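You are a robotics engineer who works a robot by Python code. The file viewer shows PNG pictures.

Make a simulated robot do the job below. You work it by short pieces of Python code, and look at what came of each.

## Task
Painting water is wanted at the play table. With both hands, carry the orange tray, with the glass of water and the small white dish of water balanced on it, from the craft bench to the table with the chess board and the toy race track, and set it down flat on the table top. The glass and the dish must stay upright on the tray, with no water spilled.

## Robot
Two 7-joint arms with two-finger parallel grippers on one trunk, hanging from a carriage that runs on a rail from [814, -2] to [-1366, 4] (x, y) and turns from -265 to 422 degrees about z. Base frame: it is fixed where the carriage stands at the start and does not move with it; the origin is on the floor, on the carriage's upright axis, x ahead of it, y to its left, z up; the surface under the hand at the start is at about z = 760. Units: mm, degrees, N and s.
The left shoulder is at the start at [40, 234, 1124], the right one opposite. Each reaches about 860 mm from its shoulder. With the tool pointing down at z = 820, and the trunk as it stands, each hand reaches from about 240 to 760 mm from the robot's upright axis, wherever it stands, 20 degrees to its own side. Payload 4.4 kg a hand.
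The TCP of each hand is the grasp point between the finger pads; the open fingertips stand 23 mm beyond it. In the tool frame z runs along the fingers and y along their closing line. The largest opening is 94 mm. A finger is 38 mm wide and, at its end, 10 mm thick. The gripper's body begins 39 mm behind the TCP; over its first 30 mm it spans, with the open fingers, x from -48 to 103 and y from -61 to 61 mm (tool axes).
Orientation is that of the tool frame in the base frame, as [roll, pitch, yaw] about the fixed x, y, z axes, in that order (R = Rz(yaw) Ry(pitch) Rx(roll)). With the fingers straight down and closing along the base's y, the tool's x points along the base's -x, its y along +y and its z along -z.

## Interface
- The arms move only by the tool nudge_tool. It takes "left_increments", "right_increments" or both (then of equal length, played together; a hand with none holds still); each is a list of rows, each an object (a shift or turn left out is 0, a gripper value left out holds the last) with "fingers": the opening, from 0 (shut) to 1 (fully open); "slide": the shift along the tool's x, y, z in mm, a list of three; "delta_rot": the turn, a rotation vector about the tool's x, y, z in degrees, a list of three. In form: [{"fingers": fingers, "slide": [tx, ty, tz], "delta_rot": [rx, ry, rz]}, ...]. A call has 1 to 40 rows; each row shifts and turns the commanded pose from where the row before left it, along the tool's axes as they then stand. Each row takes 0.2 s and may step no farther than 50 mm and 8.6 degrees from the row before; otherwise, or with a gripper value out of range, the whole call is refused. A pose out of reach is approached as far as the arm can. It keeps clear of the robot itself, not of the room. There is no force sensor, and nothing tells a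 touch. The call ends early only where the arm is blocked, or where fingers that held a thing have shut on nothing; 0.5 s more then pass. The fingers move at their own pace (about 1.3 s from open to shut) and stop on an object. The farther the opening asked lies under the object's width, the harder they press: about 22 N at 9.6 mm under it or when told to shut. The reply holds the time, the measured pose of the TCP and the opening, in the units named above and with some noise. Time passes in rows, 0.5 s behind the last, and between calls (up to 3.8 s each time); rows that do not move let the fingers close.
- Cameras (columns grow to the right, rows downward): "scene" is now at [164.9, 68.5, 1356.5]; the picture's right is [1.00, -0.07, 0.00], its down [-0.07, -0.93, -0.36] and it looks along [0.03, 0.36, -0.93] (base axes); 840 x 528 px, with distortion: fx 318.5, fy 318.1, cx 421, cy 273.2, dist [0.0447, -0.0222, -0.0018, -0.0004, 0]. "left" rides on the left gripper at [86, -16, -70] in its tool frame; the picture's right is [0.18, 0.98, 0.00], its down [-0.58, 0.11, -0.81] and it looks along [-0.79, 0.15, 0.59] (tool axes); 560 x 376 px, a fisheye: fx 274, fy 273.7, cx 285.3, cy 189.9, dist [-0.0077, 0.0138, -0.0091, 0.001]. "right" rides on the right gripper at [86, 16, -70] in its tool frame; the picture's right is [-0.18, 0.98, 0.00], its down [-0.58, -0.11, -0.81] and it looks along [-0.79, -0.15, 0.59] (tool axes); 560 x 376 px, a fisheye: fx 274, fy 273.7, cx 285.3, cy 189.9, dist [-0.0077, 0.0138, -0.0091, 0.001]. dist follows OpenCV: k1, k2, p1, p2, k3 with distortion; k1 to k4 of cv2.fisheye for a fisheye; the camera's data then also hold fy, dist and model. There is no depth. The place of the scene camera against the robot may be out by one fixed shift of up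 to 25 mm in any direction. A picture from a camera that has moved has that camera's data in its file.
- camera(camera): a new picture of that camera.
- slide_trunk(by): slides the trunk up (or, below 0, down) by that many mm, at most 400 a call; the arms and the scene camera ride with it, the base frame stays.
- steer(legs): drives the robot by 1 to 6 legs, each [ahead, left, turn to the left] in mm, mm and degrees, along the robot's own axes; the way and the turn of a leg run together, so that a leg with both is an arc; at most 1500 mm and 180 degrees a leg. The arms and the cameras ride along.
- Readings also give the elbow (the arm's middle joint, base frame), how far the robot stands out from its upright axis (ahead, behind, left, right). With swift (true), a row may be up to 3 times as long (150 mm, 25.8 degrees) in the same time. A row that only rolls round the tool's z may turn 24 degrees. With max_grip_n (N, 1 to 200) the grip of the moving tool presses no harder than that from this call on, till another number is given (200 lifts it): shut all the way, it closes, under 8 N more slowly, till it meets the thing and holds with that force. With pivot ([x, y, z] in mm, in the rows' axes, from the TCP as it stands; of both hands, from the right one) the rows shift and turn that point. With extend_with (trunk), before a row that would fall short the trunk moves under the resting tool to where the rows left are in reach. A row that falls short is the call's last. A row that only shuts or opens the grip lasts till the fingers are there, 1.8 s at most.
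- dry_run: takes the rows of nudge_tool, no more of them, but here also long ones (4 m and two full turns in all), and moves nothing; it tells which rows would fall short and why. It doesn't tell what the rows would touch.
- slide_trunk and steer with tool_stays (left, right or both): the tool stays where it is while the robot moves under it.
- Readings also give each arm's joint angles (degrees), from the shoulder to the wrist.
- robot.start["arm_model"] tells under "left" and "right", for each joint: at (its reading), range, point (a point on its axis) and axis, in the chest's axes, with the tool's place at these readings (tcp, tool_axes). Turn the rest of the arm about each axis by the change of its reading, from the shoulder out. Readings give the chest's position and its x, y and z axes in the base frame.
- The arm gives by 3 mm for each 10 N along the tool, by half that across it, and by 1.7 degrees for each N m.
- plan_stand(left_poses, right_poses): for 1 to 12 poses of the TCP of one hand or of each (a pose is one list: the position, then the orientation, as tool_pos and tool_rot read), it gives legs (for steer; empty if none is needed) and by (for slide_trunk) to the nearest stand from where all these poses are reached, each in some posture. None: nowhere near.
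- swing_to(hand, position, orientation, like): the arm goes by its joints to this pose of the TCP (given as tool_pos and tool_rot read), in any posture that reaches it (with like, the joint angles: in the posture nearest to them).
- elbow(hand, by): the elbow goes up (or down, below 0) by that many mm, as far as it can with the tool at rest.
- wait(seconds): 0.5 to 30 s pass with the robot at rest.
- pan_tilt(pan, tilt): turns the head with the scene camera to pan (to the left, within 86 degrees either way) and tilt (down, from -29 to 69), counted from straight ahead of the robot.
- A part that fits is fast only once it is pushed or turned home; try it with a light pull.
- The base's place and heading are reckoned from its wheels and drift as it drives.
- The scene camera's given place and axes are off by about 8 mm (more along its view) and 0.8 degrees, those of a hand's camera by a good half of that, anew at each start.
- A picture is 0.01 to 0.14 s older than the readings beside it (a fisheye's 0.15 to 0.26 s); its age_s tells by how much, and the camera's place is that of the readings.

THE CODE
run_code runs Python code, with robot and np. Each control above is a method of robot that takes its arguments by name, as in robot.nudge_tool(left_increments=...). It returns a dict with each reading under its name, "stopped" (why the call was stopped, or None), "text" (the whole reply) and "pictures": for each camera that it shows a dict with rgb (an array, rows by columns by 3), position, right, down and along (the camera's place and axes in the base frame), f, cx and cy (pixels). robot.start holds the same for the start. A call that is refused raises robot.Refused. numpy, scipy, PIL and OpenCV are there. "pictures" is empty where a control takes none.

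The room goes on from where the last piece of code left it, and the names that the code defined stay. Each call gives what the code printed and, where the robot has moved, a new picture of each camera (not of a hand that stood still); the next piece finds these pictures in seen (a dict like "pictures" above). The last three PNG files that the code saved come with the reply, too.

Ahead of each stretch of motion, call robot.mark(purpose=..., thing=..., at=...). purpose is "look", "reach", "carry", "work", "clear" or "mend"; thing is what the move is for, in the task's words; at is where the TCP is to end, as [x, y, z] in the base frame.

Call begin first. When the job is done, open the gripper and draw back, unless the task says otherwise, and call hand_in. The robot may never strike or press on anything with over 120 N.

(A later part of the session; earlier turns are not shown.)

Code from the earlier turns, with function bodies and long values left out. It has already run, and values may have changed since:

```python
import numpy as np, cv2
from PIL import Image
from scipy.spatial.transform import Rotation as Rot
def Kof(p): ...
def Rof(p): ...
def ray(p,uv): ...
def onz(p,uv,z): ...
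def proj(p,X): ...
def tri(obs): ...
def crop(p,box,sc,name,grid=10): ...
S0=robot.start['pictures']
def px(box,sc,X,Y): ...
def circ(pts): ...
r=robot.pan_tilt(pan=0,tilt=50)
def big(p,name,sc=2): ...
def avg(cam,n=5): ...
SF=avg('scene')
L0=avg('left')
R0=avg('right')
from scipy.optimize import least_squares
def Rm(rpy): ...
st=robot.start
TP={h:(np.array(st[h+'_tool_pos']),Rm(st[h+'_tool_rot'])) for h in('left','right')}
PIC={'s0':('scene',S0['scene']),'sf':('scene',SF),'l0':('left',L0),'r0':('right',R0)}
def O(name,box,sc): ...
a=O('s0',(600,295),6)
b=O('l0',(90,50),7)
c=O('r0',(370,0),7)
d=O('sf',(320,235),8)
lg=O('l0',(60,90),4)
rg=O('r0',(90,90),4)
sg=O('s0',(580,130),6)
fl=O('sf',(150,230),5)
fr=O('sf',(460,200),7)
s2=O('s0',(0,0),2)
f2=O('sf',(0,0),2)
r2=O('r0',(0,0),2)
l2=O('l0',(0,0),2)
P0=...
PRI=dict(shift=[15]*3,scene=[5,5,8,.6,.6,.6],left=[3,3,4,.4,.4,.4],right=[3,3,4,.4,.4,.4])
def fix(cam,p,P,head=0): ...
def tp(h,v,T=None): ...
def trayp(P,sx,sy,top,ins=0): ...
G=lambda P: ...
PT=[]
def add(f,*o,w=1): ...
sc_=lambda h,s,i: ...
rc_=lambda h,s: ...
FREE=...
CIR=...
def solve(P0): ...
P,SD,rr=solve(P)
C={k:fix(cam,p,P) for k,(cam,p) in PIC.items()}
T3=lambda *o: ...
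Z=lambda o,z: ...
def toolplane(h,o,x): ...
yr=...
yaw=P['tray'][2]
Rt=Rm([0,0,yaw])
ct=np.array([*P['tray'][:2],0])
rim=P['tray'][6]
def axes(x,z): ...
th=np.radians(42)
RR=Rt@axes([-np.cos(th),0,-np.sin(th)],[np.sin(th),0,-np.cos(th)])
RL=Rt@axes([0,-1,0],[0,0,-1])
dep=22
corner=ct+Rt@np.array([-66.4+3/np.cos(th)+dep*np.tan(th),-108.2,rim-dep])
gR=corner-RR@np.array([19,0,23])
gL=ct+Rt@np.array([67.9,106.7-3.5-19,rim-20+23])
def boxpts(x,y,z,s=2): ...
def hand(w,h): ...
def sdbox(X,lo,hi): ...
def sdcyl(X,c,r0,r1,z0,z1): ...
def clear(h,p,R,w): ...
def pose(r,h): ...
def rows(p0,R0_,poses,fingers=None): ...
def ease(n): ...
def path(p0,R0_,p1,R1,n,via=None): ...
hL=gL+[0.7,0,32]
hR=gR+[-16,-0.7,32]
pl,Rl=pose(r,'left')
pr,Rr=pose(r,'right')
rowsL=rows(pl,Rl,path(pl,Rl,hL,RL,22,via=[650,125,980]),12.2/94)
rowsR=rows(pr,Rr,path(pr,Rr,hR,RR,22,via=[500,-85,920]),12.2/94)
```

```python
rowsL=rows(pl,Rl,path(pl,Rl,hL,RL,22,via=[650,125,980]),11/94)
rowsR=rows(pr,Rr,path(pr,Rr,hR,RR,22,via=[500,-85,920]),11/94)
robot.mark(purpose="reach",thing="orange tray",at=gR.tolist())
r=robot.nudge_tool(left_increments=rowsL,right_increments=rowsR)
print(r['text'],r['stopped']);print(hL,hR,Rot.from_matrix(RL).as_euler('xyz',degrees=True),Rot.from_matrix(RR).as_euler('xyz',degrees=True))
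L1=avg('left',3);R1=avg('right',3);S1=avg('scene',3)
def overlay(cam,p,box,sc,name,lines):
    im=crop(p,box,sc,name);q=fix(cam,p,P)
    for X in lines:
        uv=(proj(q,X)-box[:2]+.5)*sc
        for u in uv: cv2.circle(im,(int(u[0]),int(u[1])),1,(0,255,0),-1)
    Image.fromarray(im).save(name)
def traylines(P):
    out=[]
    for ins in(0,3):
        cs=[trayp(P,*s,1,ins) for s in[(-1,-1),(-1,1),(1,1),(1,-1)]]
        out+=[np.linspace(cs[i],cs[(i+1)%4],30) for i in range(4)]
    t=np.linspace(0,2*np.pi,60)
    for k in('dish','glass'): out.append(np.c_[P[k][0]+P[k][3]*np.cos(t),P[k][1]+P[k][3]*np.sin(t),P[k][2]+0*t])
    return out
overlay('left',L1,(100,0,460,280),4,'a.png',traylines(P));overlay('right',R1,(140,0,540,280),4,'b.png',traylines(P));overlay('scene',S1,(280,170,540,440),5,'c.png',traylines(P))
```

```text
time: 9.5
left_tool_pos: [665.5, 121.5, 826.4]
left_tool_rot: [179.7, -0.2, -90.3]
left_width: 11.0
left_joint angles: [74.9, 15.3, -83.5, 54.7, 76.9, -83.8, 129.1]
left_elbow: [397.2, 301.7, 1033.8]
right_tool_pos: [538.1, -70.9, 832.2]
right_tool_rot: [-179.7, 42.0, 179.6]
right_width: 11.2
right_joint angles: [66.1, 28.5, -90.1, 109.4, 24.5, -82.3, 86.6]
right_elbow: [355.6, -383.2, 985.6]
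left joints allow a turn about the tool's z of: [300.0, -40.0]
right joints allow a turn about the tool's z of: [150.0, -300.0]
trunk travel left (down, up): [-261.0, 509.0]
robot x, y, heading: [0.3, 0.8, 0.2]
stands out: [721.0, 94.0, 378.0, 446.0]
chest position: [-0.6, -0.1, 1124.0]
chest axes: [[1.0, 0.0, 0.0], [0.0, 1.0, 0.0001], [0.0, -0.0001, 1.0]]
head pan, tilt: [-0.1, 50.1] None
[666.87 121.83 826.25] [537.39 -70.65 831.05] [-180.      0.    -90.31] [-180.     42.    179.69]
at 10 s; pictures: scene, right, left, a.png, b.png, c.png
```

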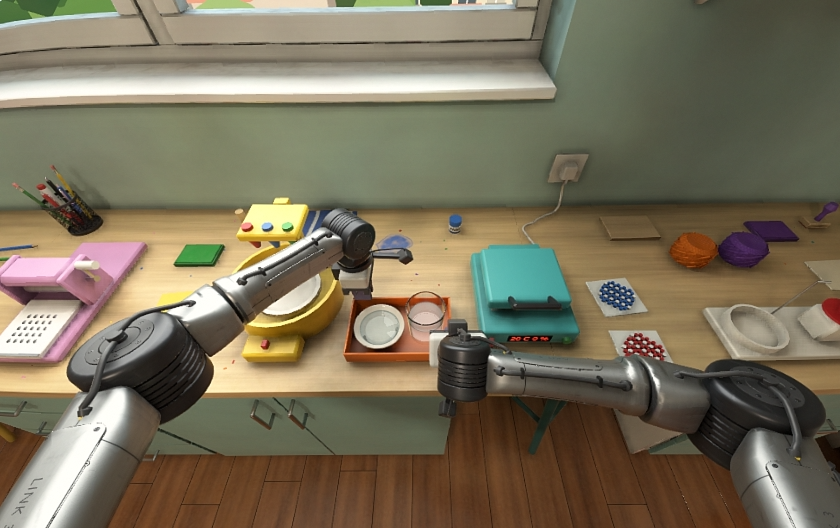

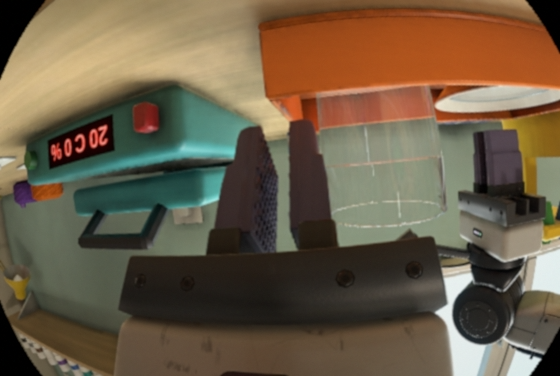

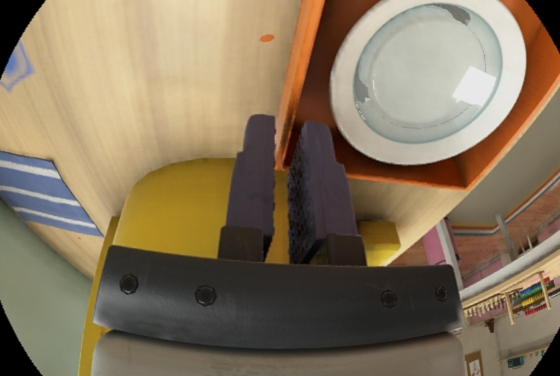

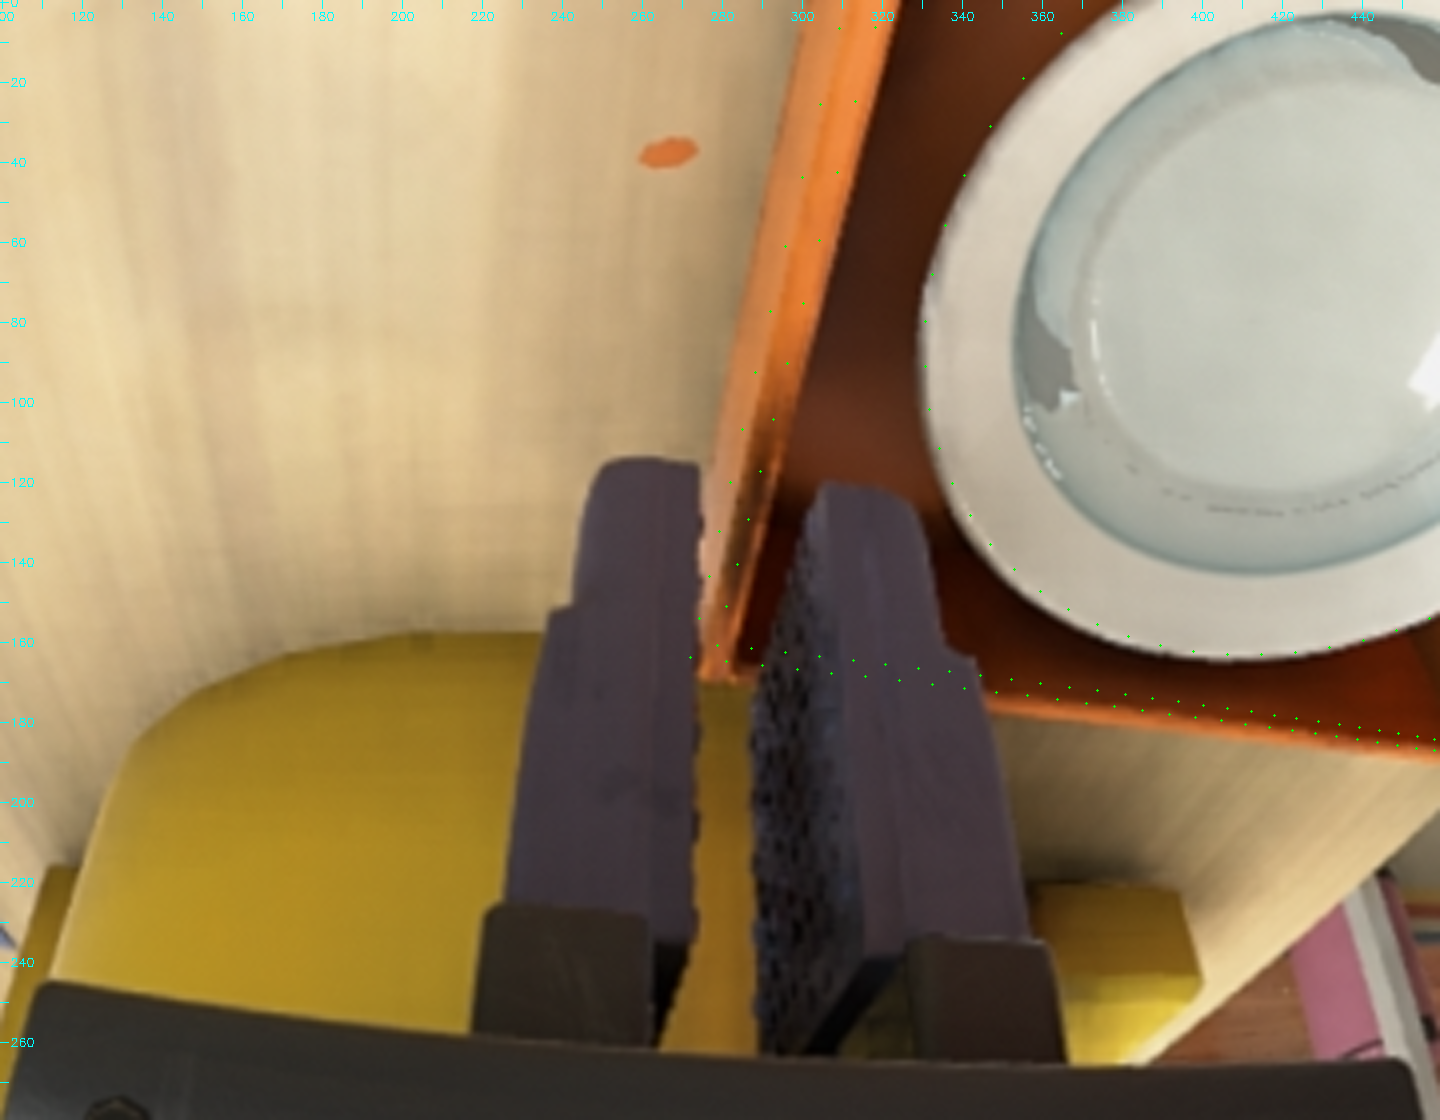

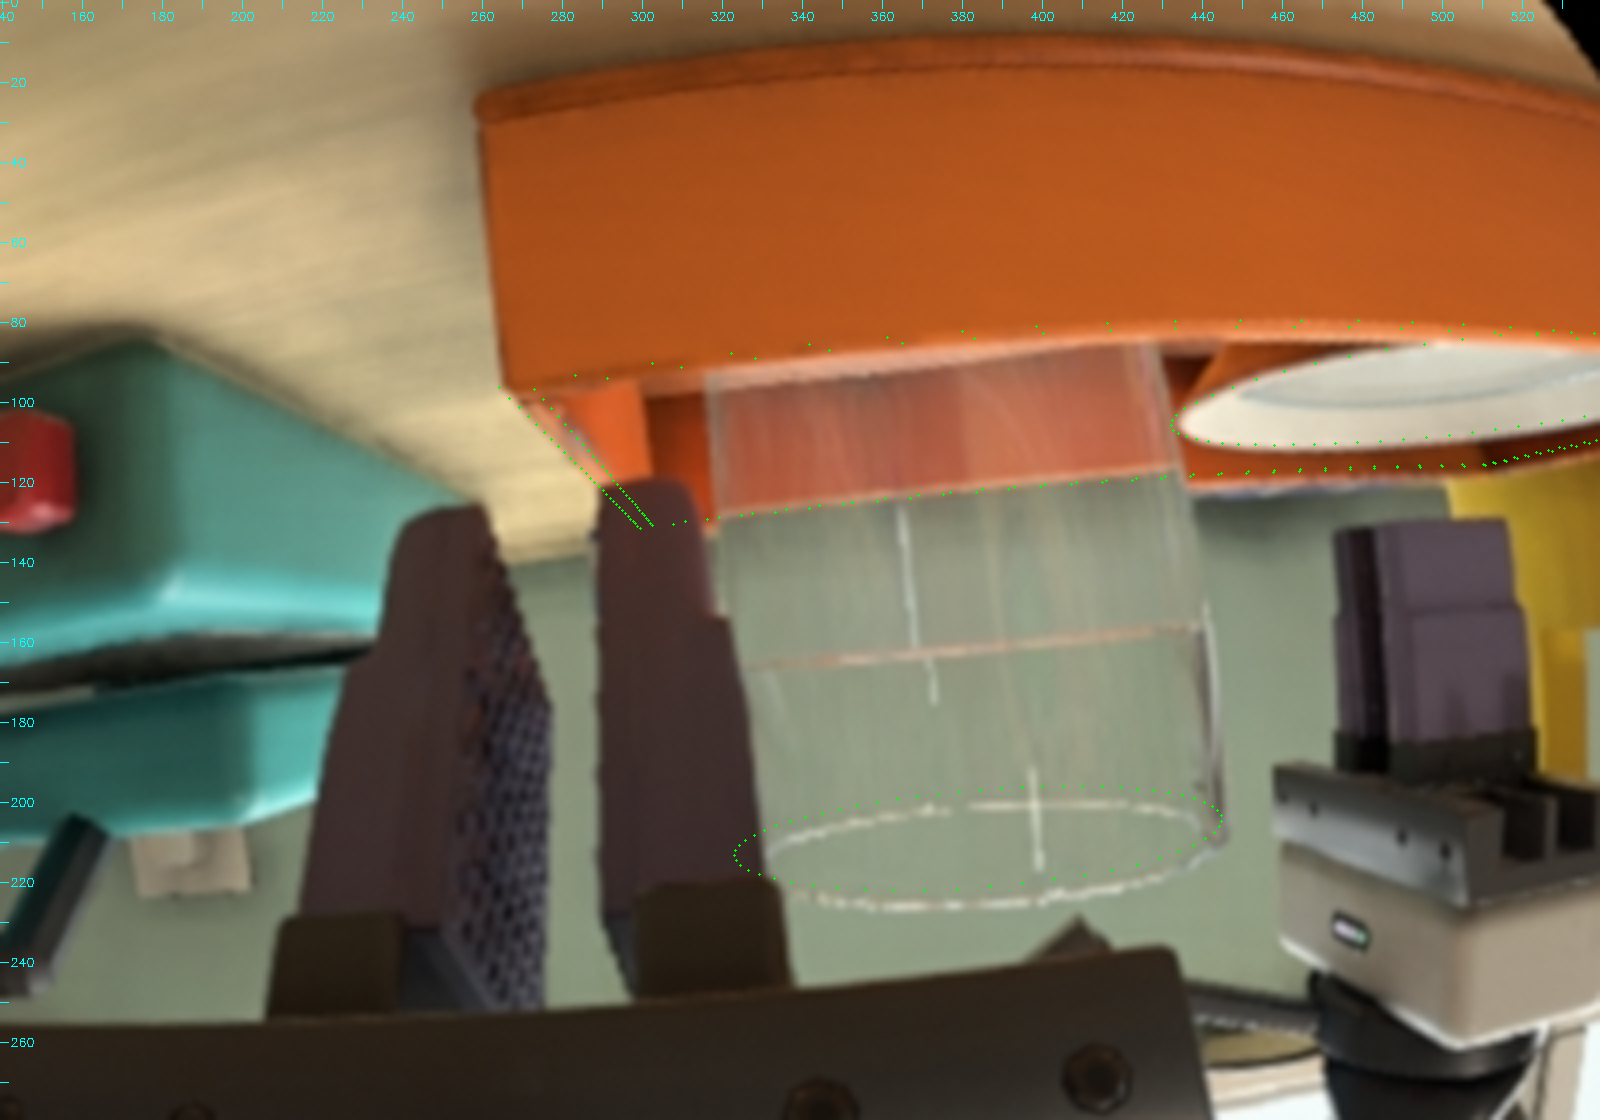

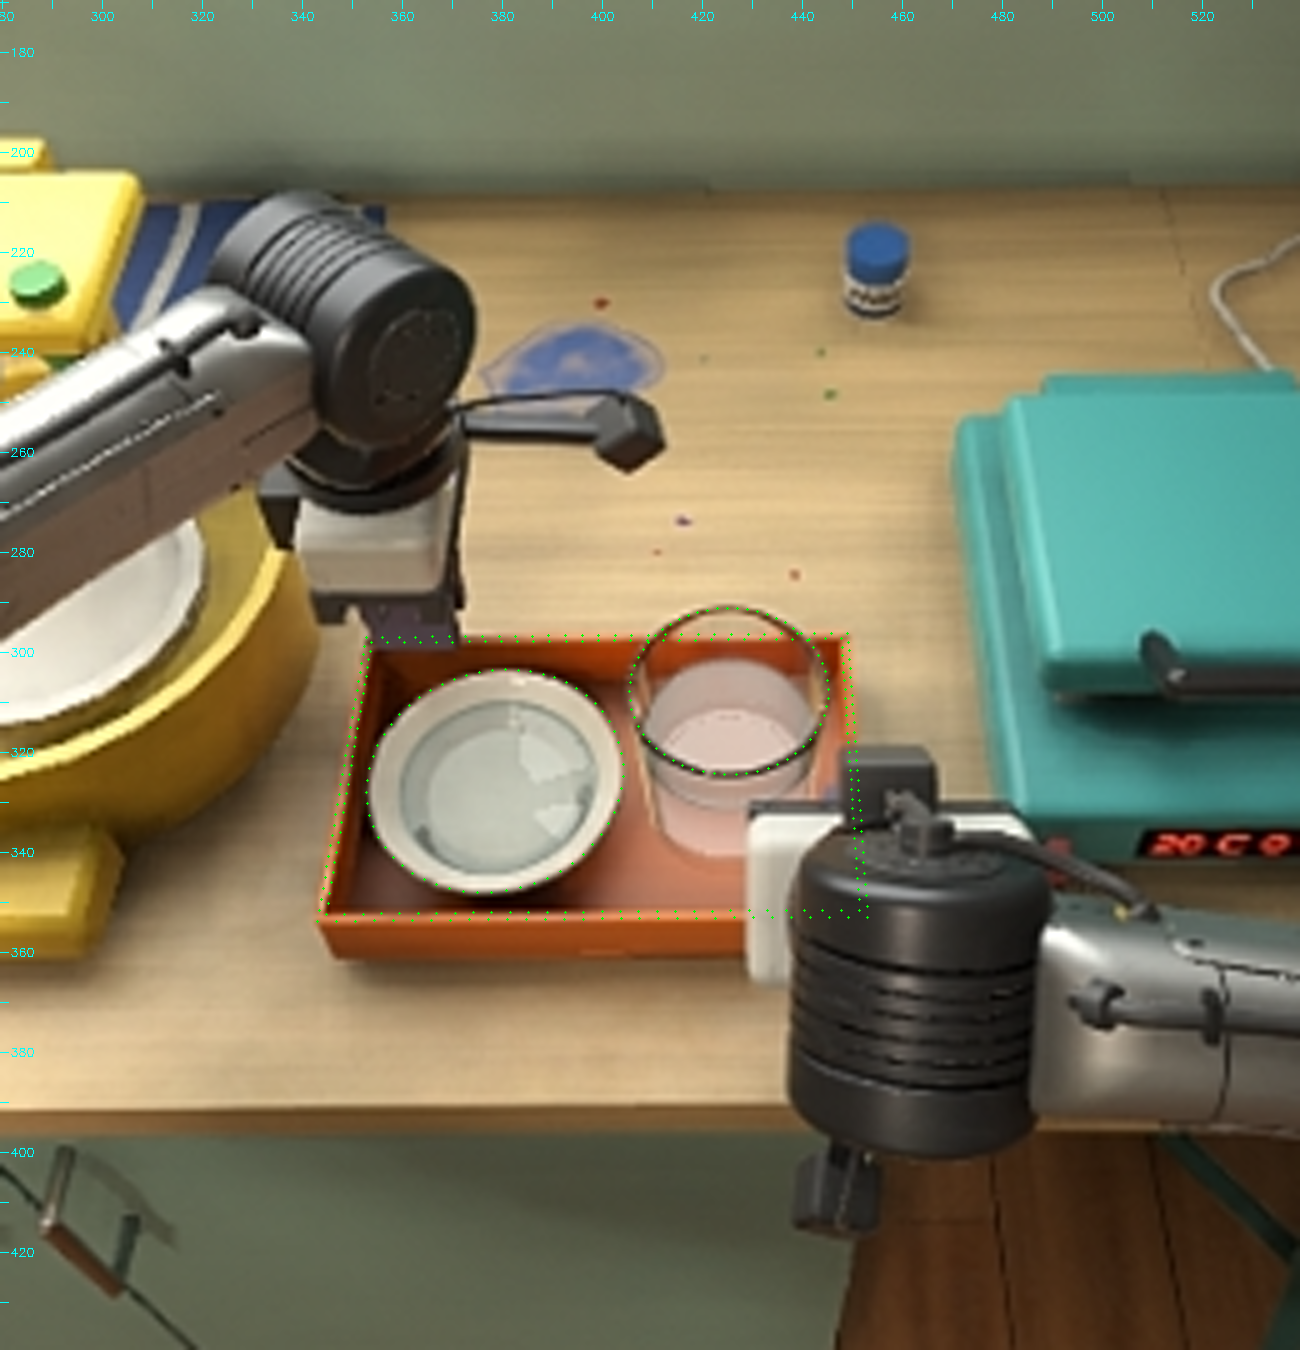

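```python
PIC['l1']=('left',L1);PIC['r1']=('right',R1)
l1=O('l1',(100,0),4);r1=O('r1',(140,0),4)
add(lambda P:trayp(P,1,1,1,1.5),l1(720,674),w=.6)
add(lambda P:trayp(P,-1,1,1,1.5),('l1',np.array([467.,189.])),w=.4)
add(lambda P:trayp(P,-1,-1,1,1.5),r1(519,396),w=.6)
add(lambda P:trayp(P,-1,-1,0),r1(475,95),w=.6)
CIR['dish']+=[l1(918,350),l1(1230,661),l1(1098,0),l1(1000,552),('l1',np.array([526.,50.]))]
P,SD,rr=solve(P)
for k in ('shift','scene','left','right','grip','tray','dish','glass'): print(k,P[k],SD[k])
C={k:fix(cam,p,P) for k,(cam,p) in PIC.items()}
rim=P['tray'][6]
for z in(rim,rim+2):
    print(z,'far wall inner',Z(l1(899,0),z),Z(l1(737,655),z),'outer',Z(l1(852,0),z),Z(l1(708,655),z))
    print('left wall inner',Z(l1(1000,702),z),'outer',Z(l1(1000,713),z))
    print('dish',circ(np.array([Z(o,z-4) for o in CIR['dish'][-5:]])))
def onx(o,x): p=C[o[0]];dd=ray(p,o[1]);return p['position']+dd*(x-p['position'][0])/dd[0]
xn=trayp(P,-1,-1,1)[0]
print('near right',xn,onx(r1(503,390),xn),onx(r1(477,95),xn),onx(r1(480,125),xn))
print('glass side',onx(r1(706,380),P['glass'][0]),onx(r1(1160,350),P['glass'][0]-18),onx(r1(930,905),P['glass'][0]-38))
print('left finger in right cam',proj(C['r1'],[pose(r,'left')[0]+pose(r,'left')[1]@np.array(v) for v in([19,5.5,23],[-19,15,23])]),r1(1378,523),r1(1505,519))
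```

```text
shift [ -4.52 -13.96  -4.09] [1.32 1.38 7.25]
scene [ 0.74  7.58 -8.81 -0.18 -0.6   0.57] [1.4  3.75 6.31 0.05 0.06 0.07]
left [-0.74 -6.01  8.04 -0.14  0.44  0.68] [0.17 0.27 0.41 0.06 0.07 0.07]
right [ 2.17 -6.56 -3.62 -0.29 -0.33 -0.  ] [0.17 0.3  0.41 0.1  0.08 0.07]
grip [ 26.06  39.19  21.52 -47.12  46.57 -38.69] [0.4  0.2  0.12 0.37 0.27 0.41]
tray [596.48  38.73  -0.11  69.02 109.61 758.02 792.33] [0.36 0.27 0.13 0.23 0.2  0.48 0.37]
dish [597.15  84.08 786.43  54.82] [0.38 0.35 0.52 0.19]
glass [596.56 -16.52 852.52  39.49] [0.81 0.43 0.98 0.22]
792.3324471562848 far wall inner [663.33  59.79 792.33] [662.01 144.33 792.33] outer [667.15  60.69 792.33] [665.74 144.91 792.33]
left wall inner [623.87 147.91 792.33] outer [622.96 150.27 792.33]
dish (array([599.31,  83.76]), np.float64(53.22235417850549))
794.3324471562848 far wall inner [663.72  59.36 794.33] [662.43 142.12 794.33] outer [667.47  60.24 794.33] [666.08 142.7  794.33]
left wall inner [625.09 145.63 794.33] outer [624.2  147.94 794.33]
dish (array([600.98,  82.86]), np.float64(52.147821156222214))
near right 527.2440095375364 [527.24 -70.91 791.6 ] [527.24 -70.12 758.15] [527.24 -70.16 761.95]
glass side [596.56 -52.08 776.67] [578.56  16.35 781.97] [558.56 -31.1  854.05]
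left finger in right cam [[482.43 128.86]
 [516.76 126.78]] ('r1', array([484.  , 130.25])) ('r1', array([515.75, 129.25]))
at 10 s; pictures: none, as the robot has not moved
```

```python
gL=np.array([665.6,123.3,794.5]);gR=np.array([554.2,-69.5,799.8])
pl,Rl=pose(r,'left');pr,Rr=pose(r,'right')
Rt2=Rm([0,0,0.3])
robot.mark(purpose="reach",thing="orange tray",at=gR.tolist())
r=robot.nudge_tool(left_increments=rows(pl,Rl,path(pl,Rl,gL,Rt2@RL,8)),right_increments=rows(pr,Rr,path(pr,Rr,gR,Rt2@RR,8,via=[549,-69.5,818])))
def show(r):
    print(r['time'],r['stopped'])
    for k in('left_tool_pos','left_tool_rot','left_width','left_joint angles','left_elbow','right_tool_pos','right_tool_rot','right_width','right_joint angles','right_elbow','robot x, y, heading','stands out','chest position'): print(' ',k,r[k])
show(r)
L2=avg('left',3);R2=avg('right',3);S2=avg('scene',3)
overlay('left',L2,(100,0,560,280),3,'a.png',traylines(P));overlay('right',R2,(100,0,560,300),3,'b.png',traylines(P));overlay('scene',S2,(300,240,520,420),6,'c.png',traylines(P))
```

```text
11.5 None
  left_tool_pos [665.3, 123.2, 794.9]
  left_tool_rot [-179.8, 0.1, -90.2]
  left_width 11.0
  left_joint angles [72.4, 14.4, -83.7, 52.3, 75.3, -80.8, 127.8]
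  left_elbow [393.8, 297.3, 1016.5]
  right_tool_pos [554.9, -69.1, 798.9]
  right_tool_rot [179.8, 41.9, 179.8]
  right_width 11.2
  right_joint angles [64.6, 27.3, -91.7, 103.5, 22.6, -76.5, 86.3]
  right_elbow [354.9, -375.7, 973.2]
  robot x, y, heading [0.3, 0.8, 0.2]
  stands out [719.0, 94.0, 372.0, 440.0]
  chest position [1.1, 1.0, 1123.2]
at 12 s; pictures: scene, right, left, a.png, b.png, c.png
```

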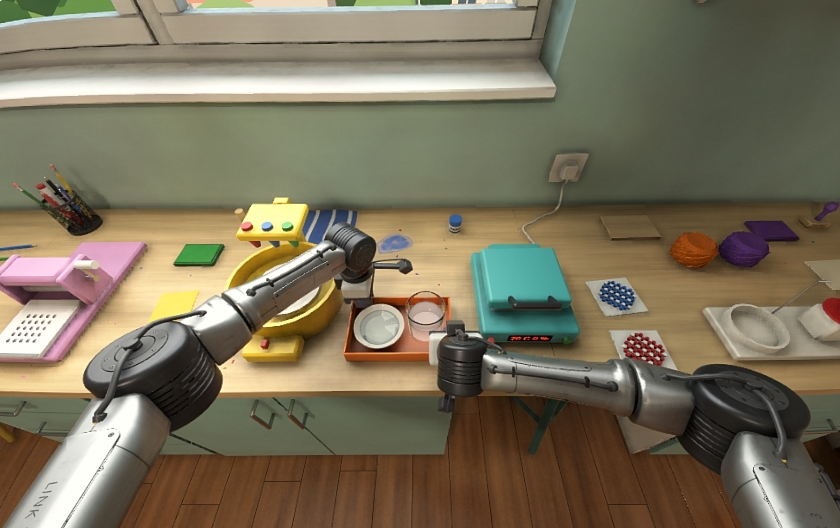

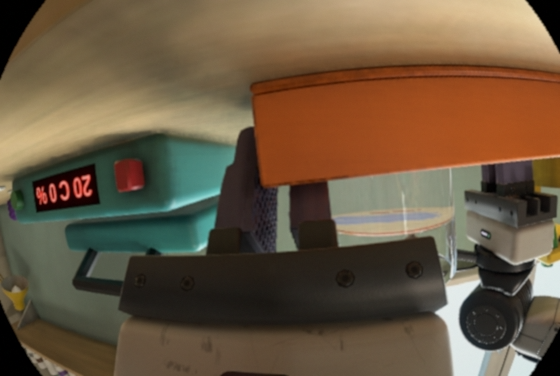

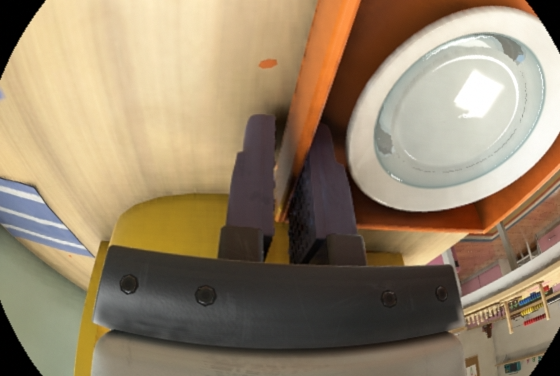

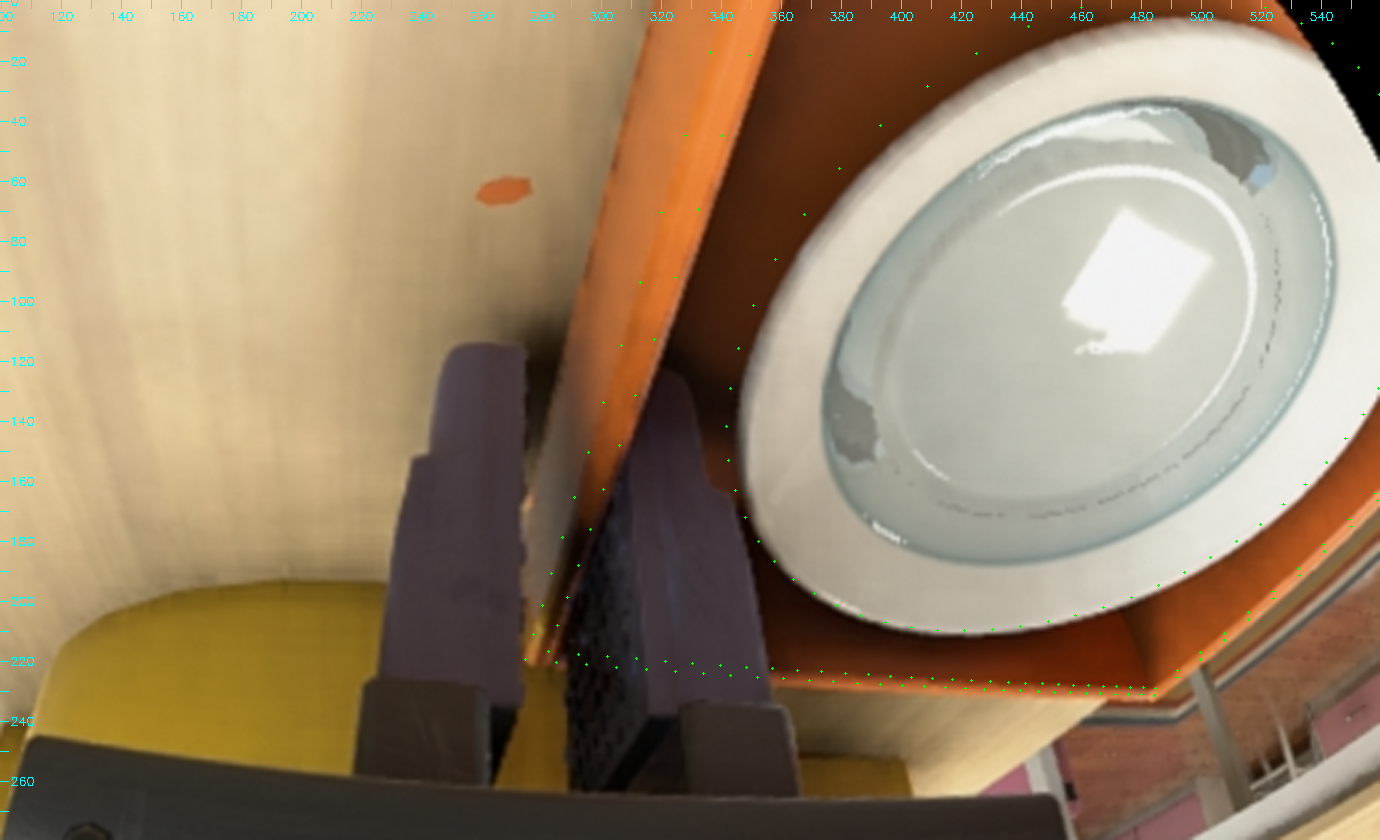

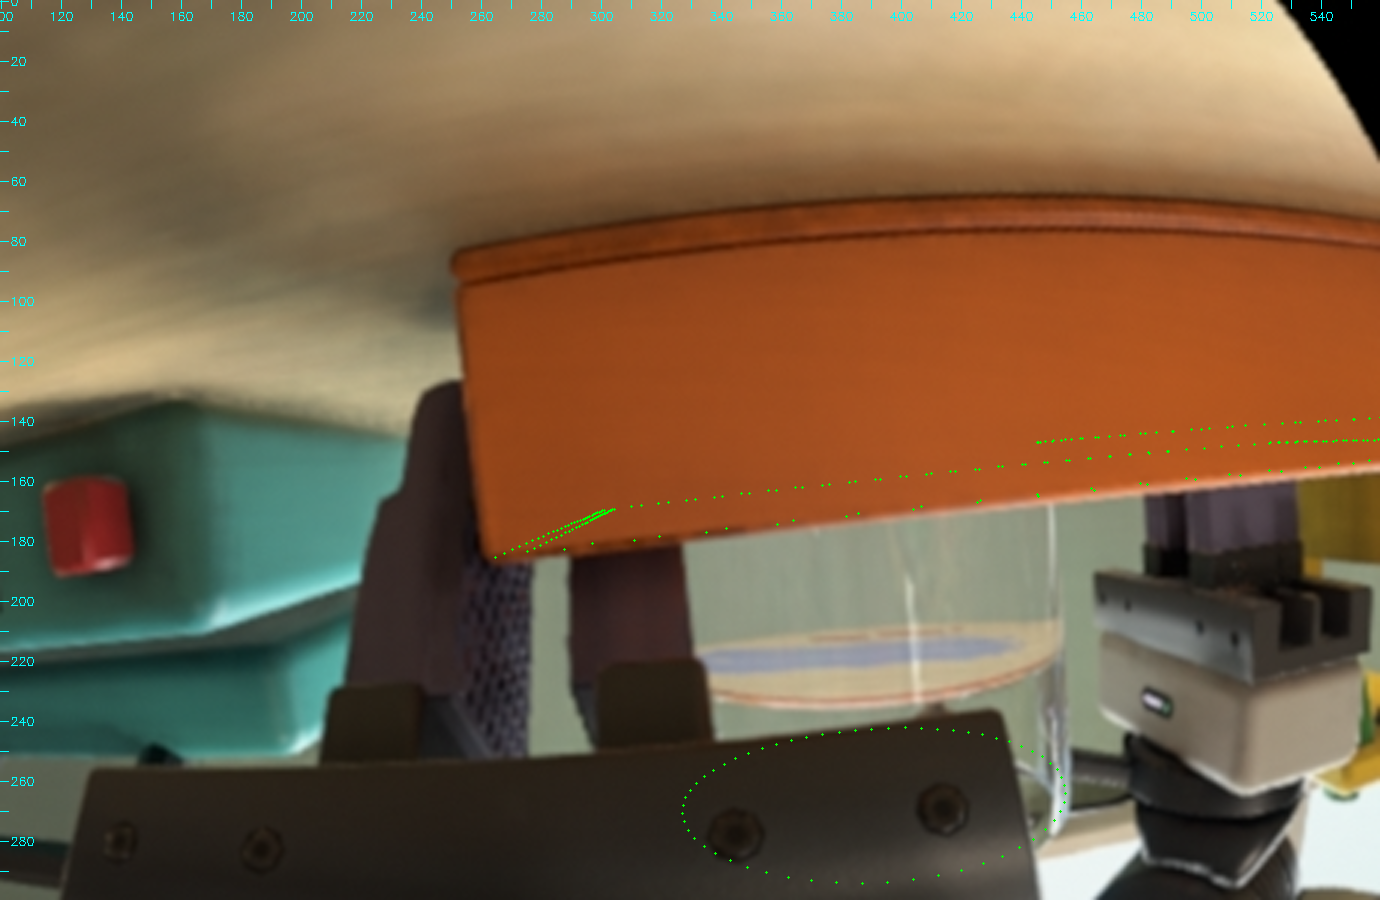

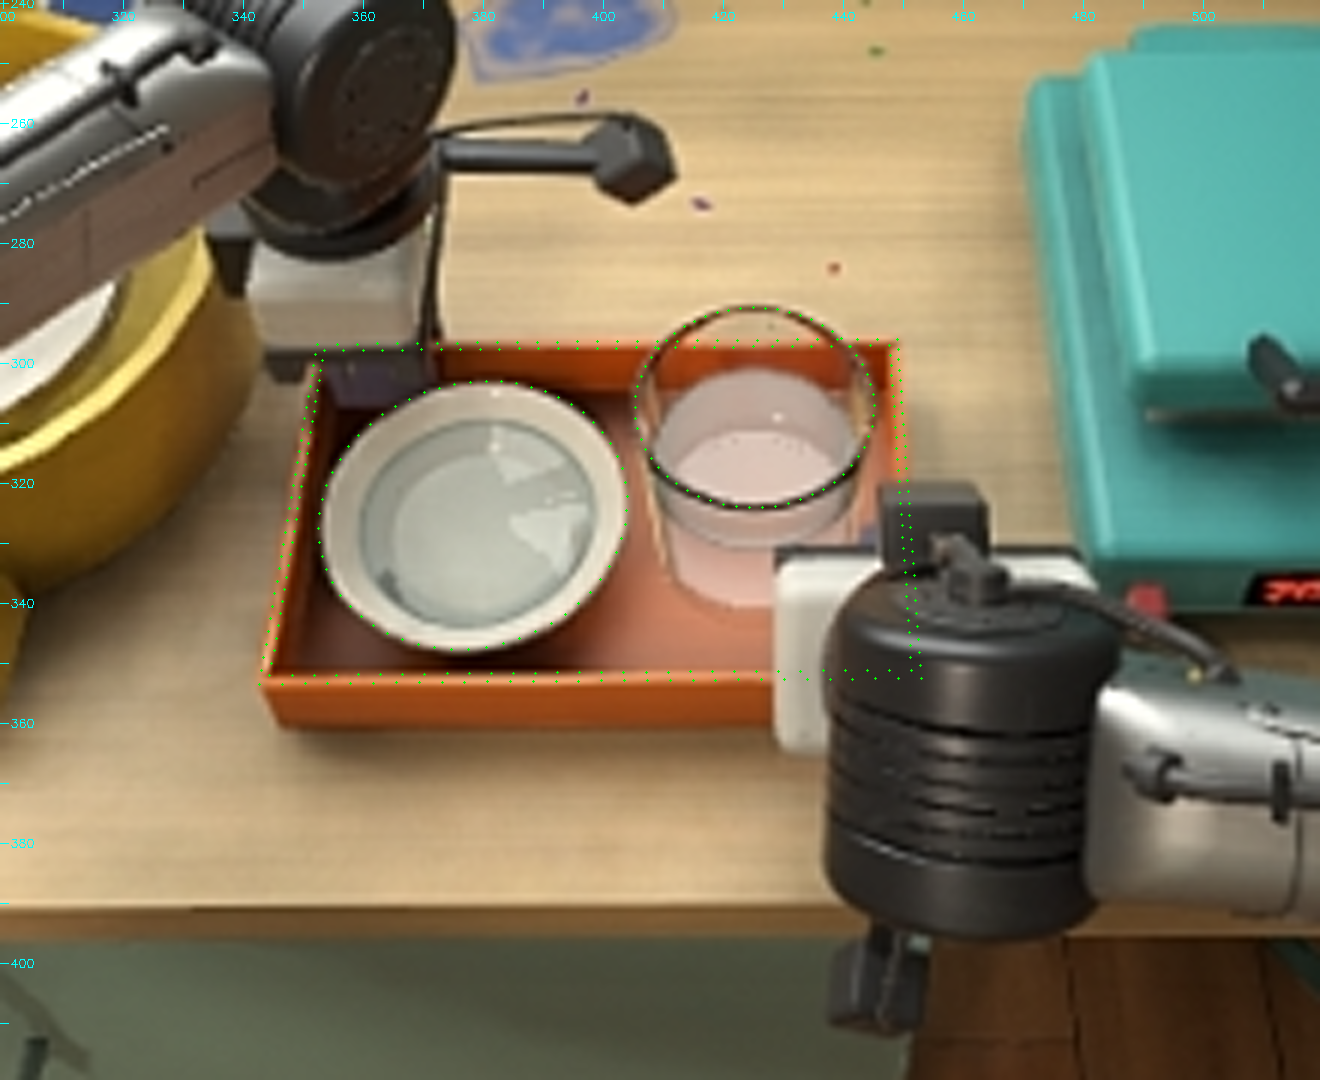

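```python
pl,Rl=pose(r,'left');pr,Rr=pose(r,'right')
r=robot.nudge_tool(left_increments=[{'fingers':0,'slide':(Rl.T@np.array([-1.1,0,0])).tolist()},{},{},{}],right_increments=[{'fingers':0},{},{},{}])
show(r);rG=r
LG=avg('left',3);RG=avg('right',3);SG=avg('scene',3)
def both(r,d,n,via=None,fingers=None,dry=False):
    kw={}
    for h in('left','right'):
        p,R=pose(r,h)
        kw[h+'_increments']=rows(p,R,path(p,R,p+np.array(d,float),R,n,via=None if via is None else p+np.array(via,float)),fingers)
    return robot.dry_run(**kw) if dry else robot.nudge_tool(**kw)
if r['stopped'] is None and 0.3<r['left_width']<6 and 0.3<r['right_width']<6:
    robot.mark(purpose="carry",thing="orange tray",at=(pr+[0,0,25]).tolist())
    r=both(r,[0,0,25],8);show(r)
L3=avg('left',3);R3=avg('right',3);S3=avg('scene',3)
Image.fromarray(np.vstack([np.hstack([LG['rgb'],L3['rgb']]),np.hstack([RG['rgb'],R3['rgb']])])).resize((1680,1128),Image.LANCZOS).save('a.png')
```

```text
12.4 None
  left_tool_pos [664.3, 122.1, 795.3]
  left_tool_rot [-179.9, -0.2, -90.1]
  left_width 3.8
  left_joint angles [72.4, 14.6, -83.7, 52.9, 75.3, -81.0, 128.4]
  left_elbow [393.8, 299.1, 1017.1]
  right_tool_pos [554.8, -70.2, 799.0]
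  right_tool_rot [179.9, 41.9, 179.8]
  right_width 3.6
  right_joint angles [64.7, 27.3, -91.7, 103.5, 22.7, -76.5, 86.2]
  right_elbow [352.4, -379.6, 973.5]
  robot x, y, heading [0.3, 0.8, 0.2]
  stands out [718.0, 94.0, 374.0, 440.0]
  chest position [1.2, 0.9, 1123.2]
14.9 None
  left_tool_pos [662.3, 122.8, 819.3]
  left_tool_rot [-179.9, -0.2, -90.3]
  left_width 3.7
  left_joint angles [74.5, 15.8, -84.2, 55.5, 76.9, -82.6, 129.6]
  left_elbow [396.9, 304.9, 1029.0]
  right_tool_pos [554.4, -69.0, 823.8]
  right_tool_rot [179.9, 42.1, 179.8]
  right_width 3.6
  right_joint angles [66.3, 27.7, -90.2, 105.7, 24.7, -79.0, 85.3]
  right_elbow [356.7, -380.8, 984.4]
  robot x, y, heading [0.3, 0.8, 0.2]
  stands out [717.0, 94.0, 381.0, 442.0]
  chest position [0.0, 0.7, 1124.2]
at 15 s; pictures: scene, right, left, a.png
```

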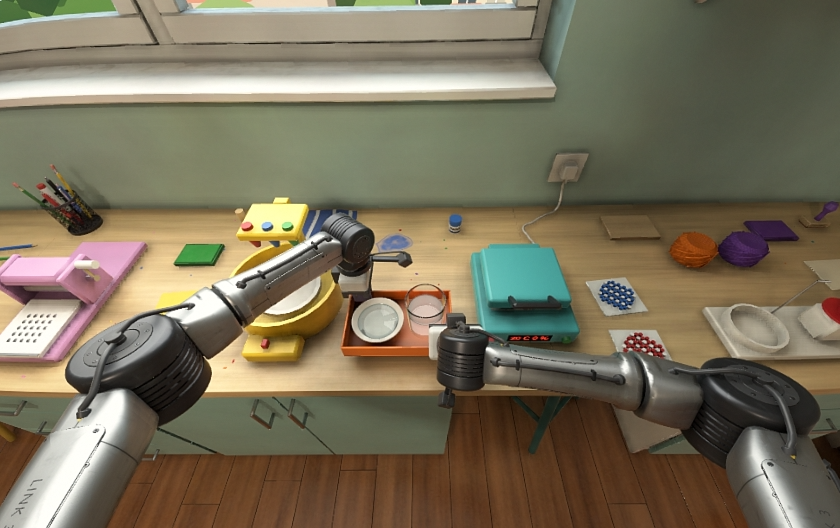

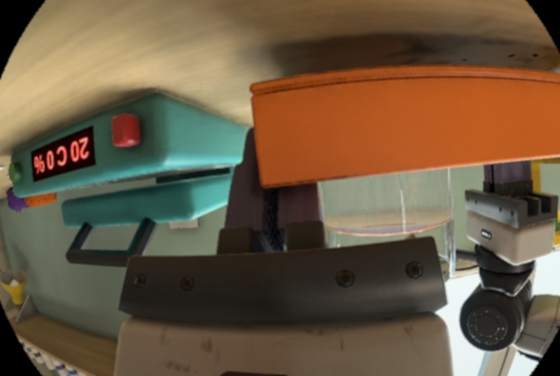

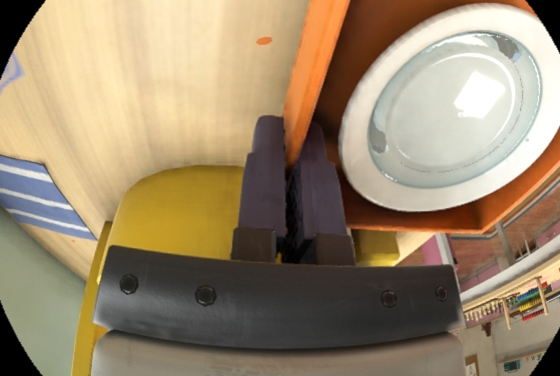

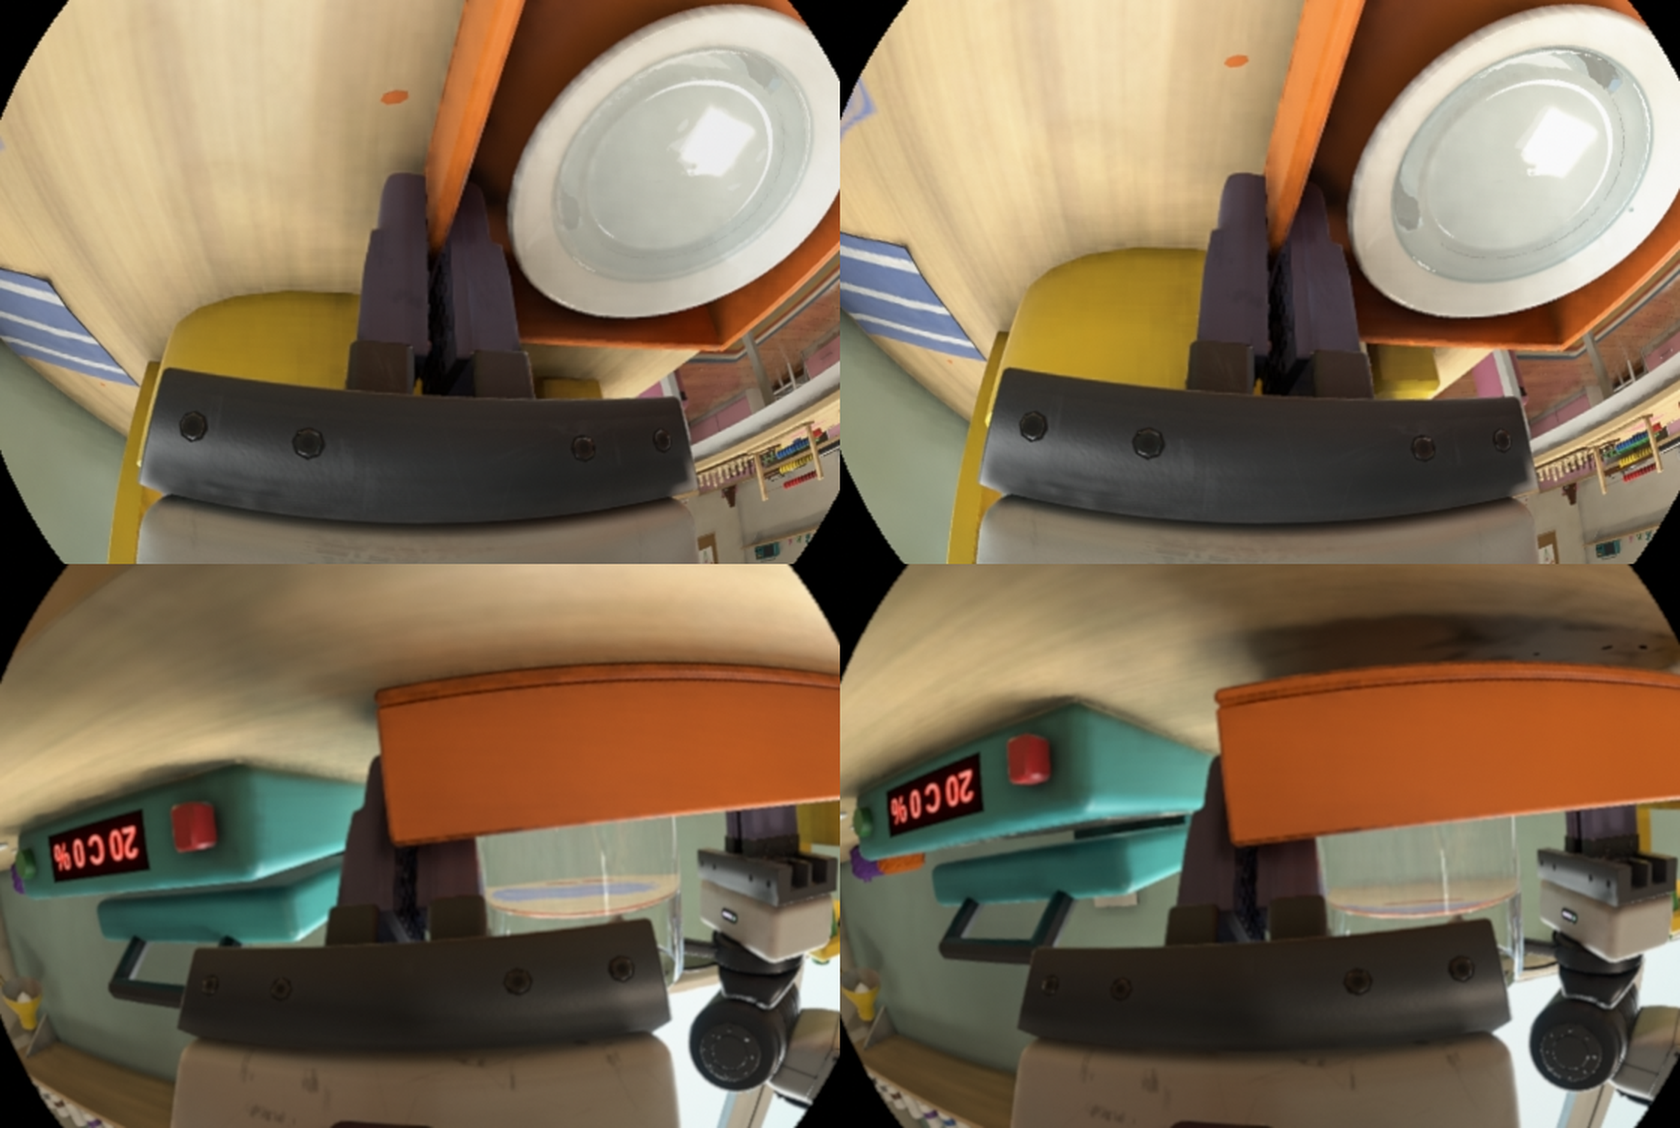

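```python
print(both(r,[-140,-15,125],20,via=[-20,-10,100],dry=True)['text'])
crop(L1,(460,240,560,350),10,'a.png');crop(S0['scene'],(0,0,240,200),5,'b.png')
```

```text
every row is in reach
at 15 s; pictures: scene, a.png, b.png
```

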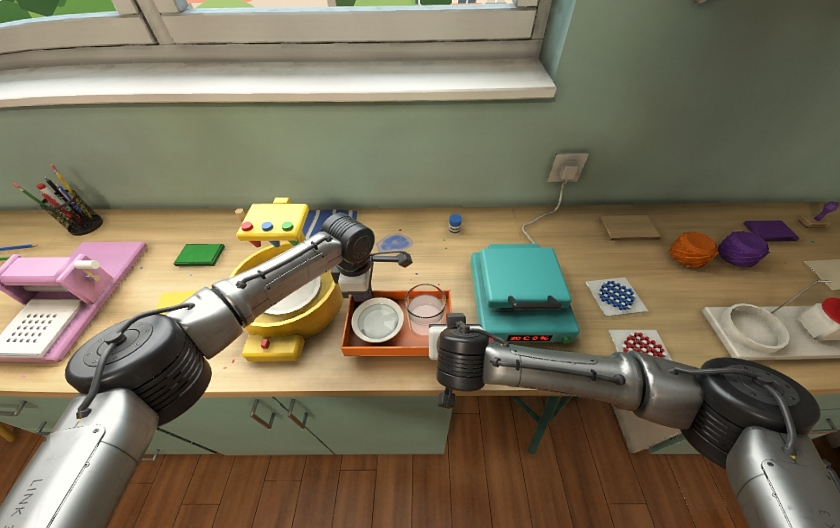

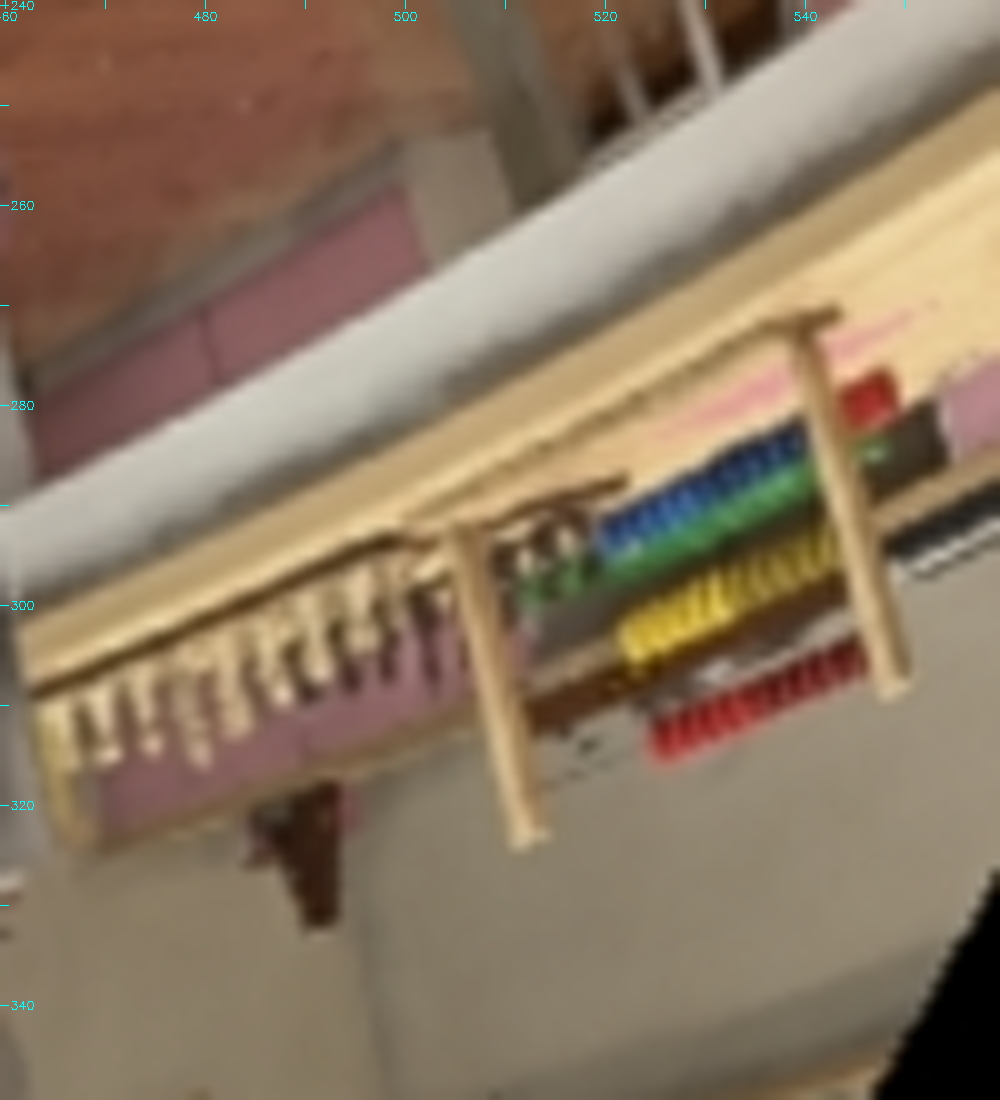

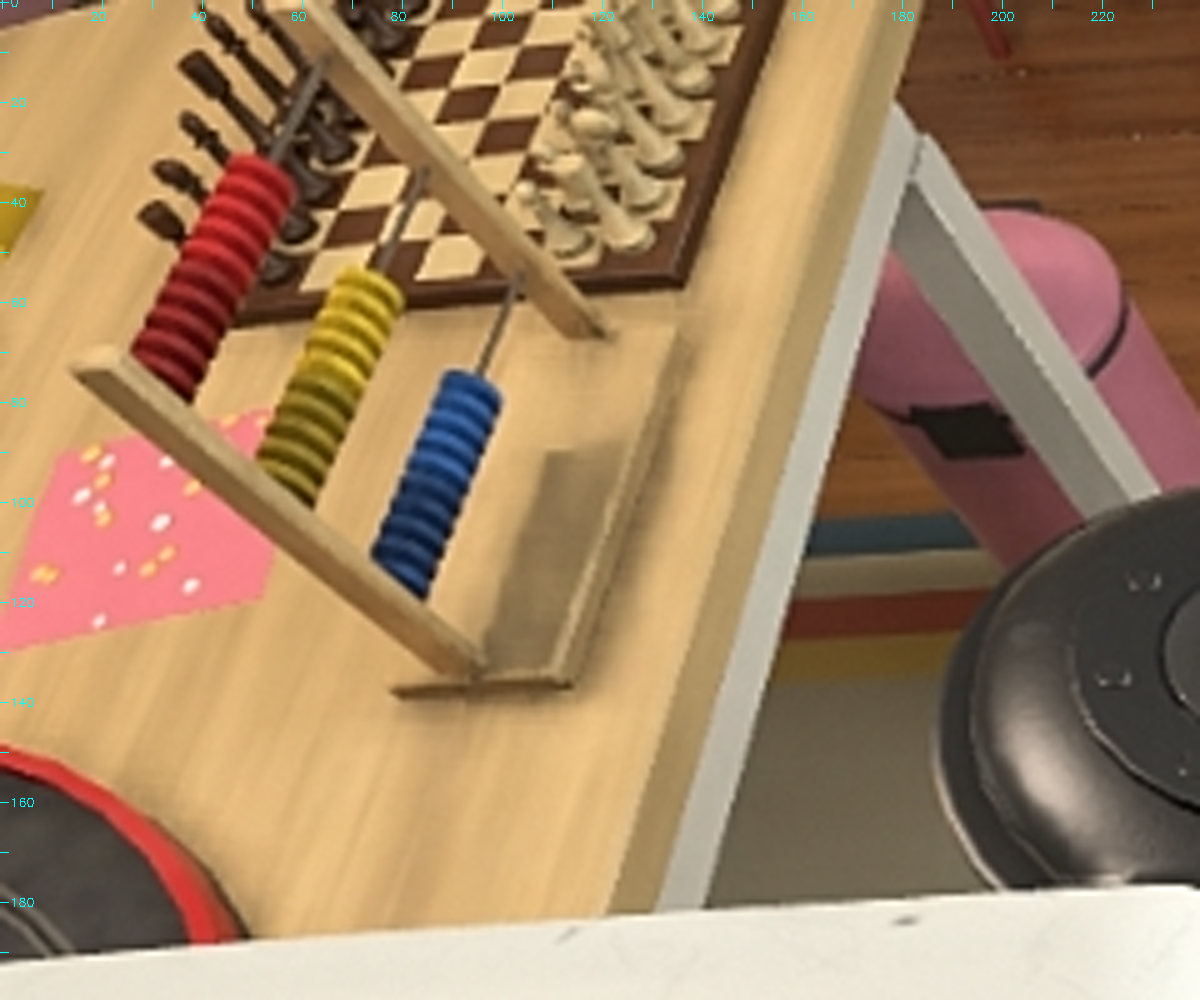

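```python
la=O('l1',(460,240),10);sa=O('s0',(0,0),5)
print('abacus top',T3(la(890,690),sa(98,362)),'foot',T3(la(765,318),sa(572,688)),T3(la(838,310),sa(393,697)),'chess',T3(la(395,535),sa(683,288)))
pr,Rr=pose(r,'right')
robot.mark(purpose="carry",thing="orange tray",at=(pr+[-140,-15,125]).tolist())
r=both(r,[-140,-15,125],20,via=[-20,-10,100]);show(r)
```

```text
abacus top (array([-606.76,  708.01,  910.43]), [array([-0.7,  0.9]), array([-0.6,  2.5])]) foot (array([-570.06,  704.71,  725.06]), [array([-1.1,  1.4]), array([-0.7,  3.3])]) (array([-656.76,  706.2 ,  728.17]), [array([-0.9,  1.1]), array([-0.6,  2.6])]) chess (array([-562.9 ,  958.72,  740.46]), [array([-1.9,  2.5]), array([-1. ,  6.2])])
19.4 None
  left_tool_pos [522.7, 106.5, 943.0]
  left_tool_rot [-179.9, -0.3, -90.3]
  left_width 3.7
  left_joint angles [80.4, 30.4, -79.8, 99.9, 82.6, -96.3, 158.1]
  left_elbow [375.0, 397.3, 1077.6]
  right_tool_pos [414.5, -85.6, 949.6]
  right_tool_rot [179.9, 41.9, 179.8]
  right_width 3.6
  right_joint angles [73.1, 31.8, -84.6, 138.4, 35.5, -106.2, 95.8]
  right_elbow [360.7, -402.9, 1028.4]
  robot x, y, heading [0.3, 0.8, 0.2]
  stands out [573.0, 94.0, 468.0, 471.0]
  chest position [-0.8, -0.5, 1124.3]
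at 20 s; pictures: scene, right, left
```

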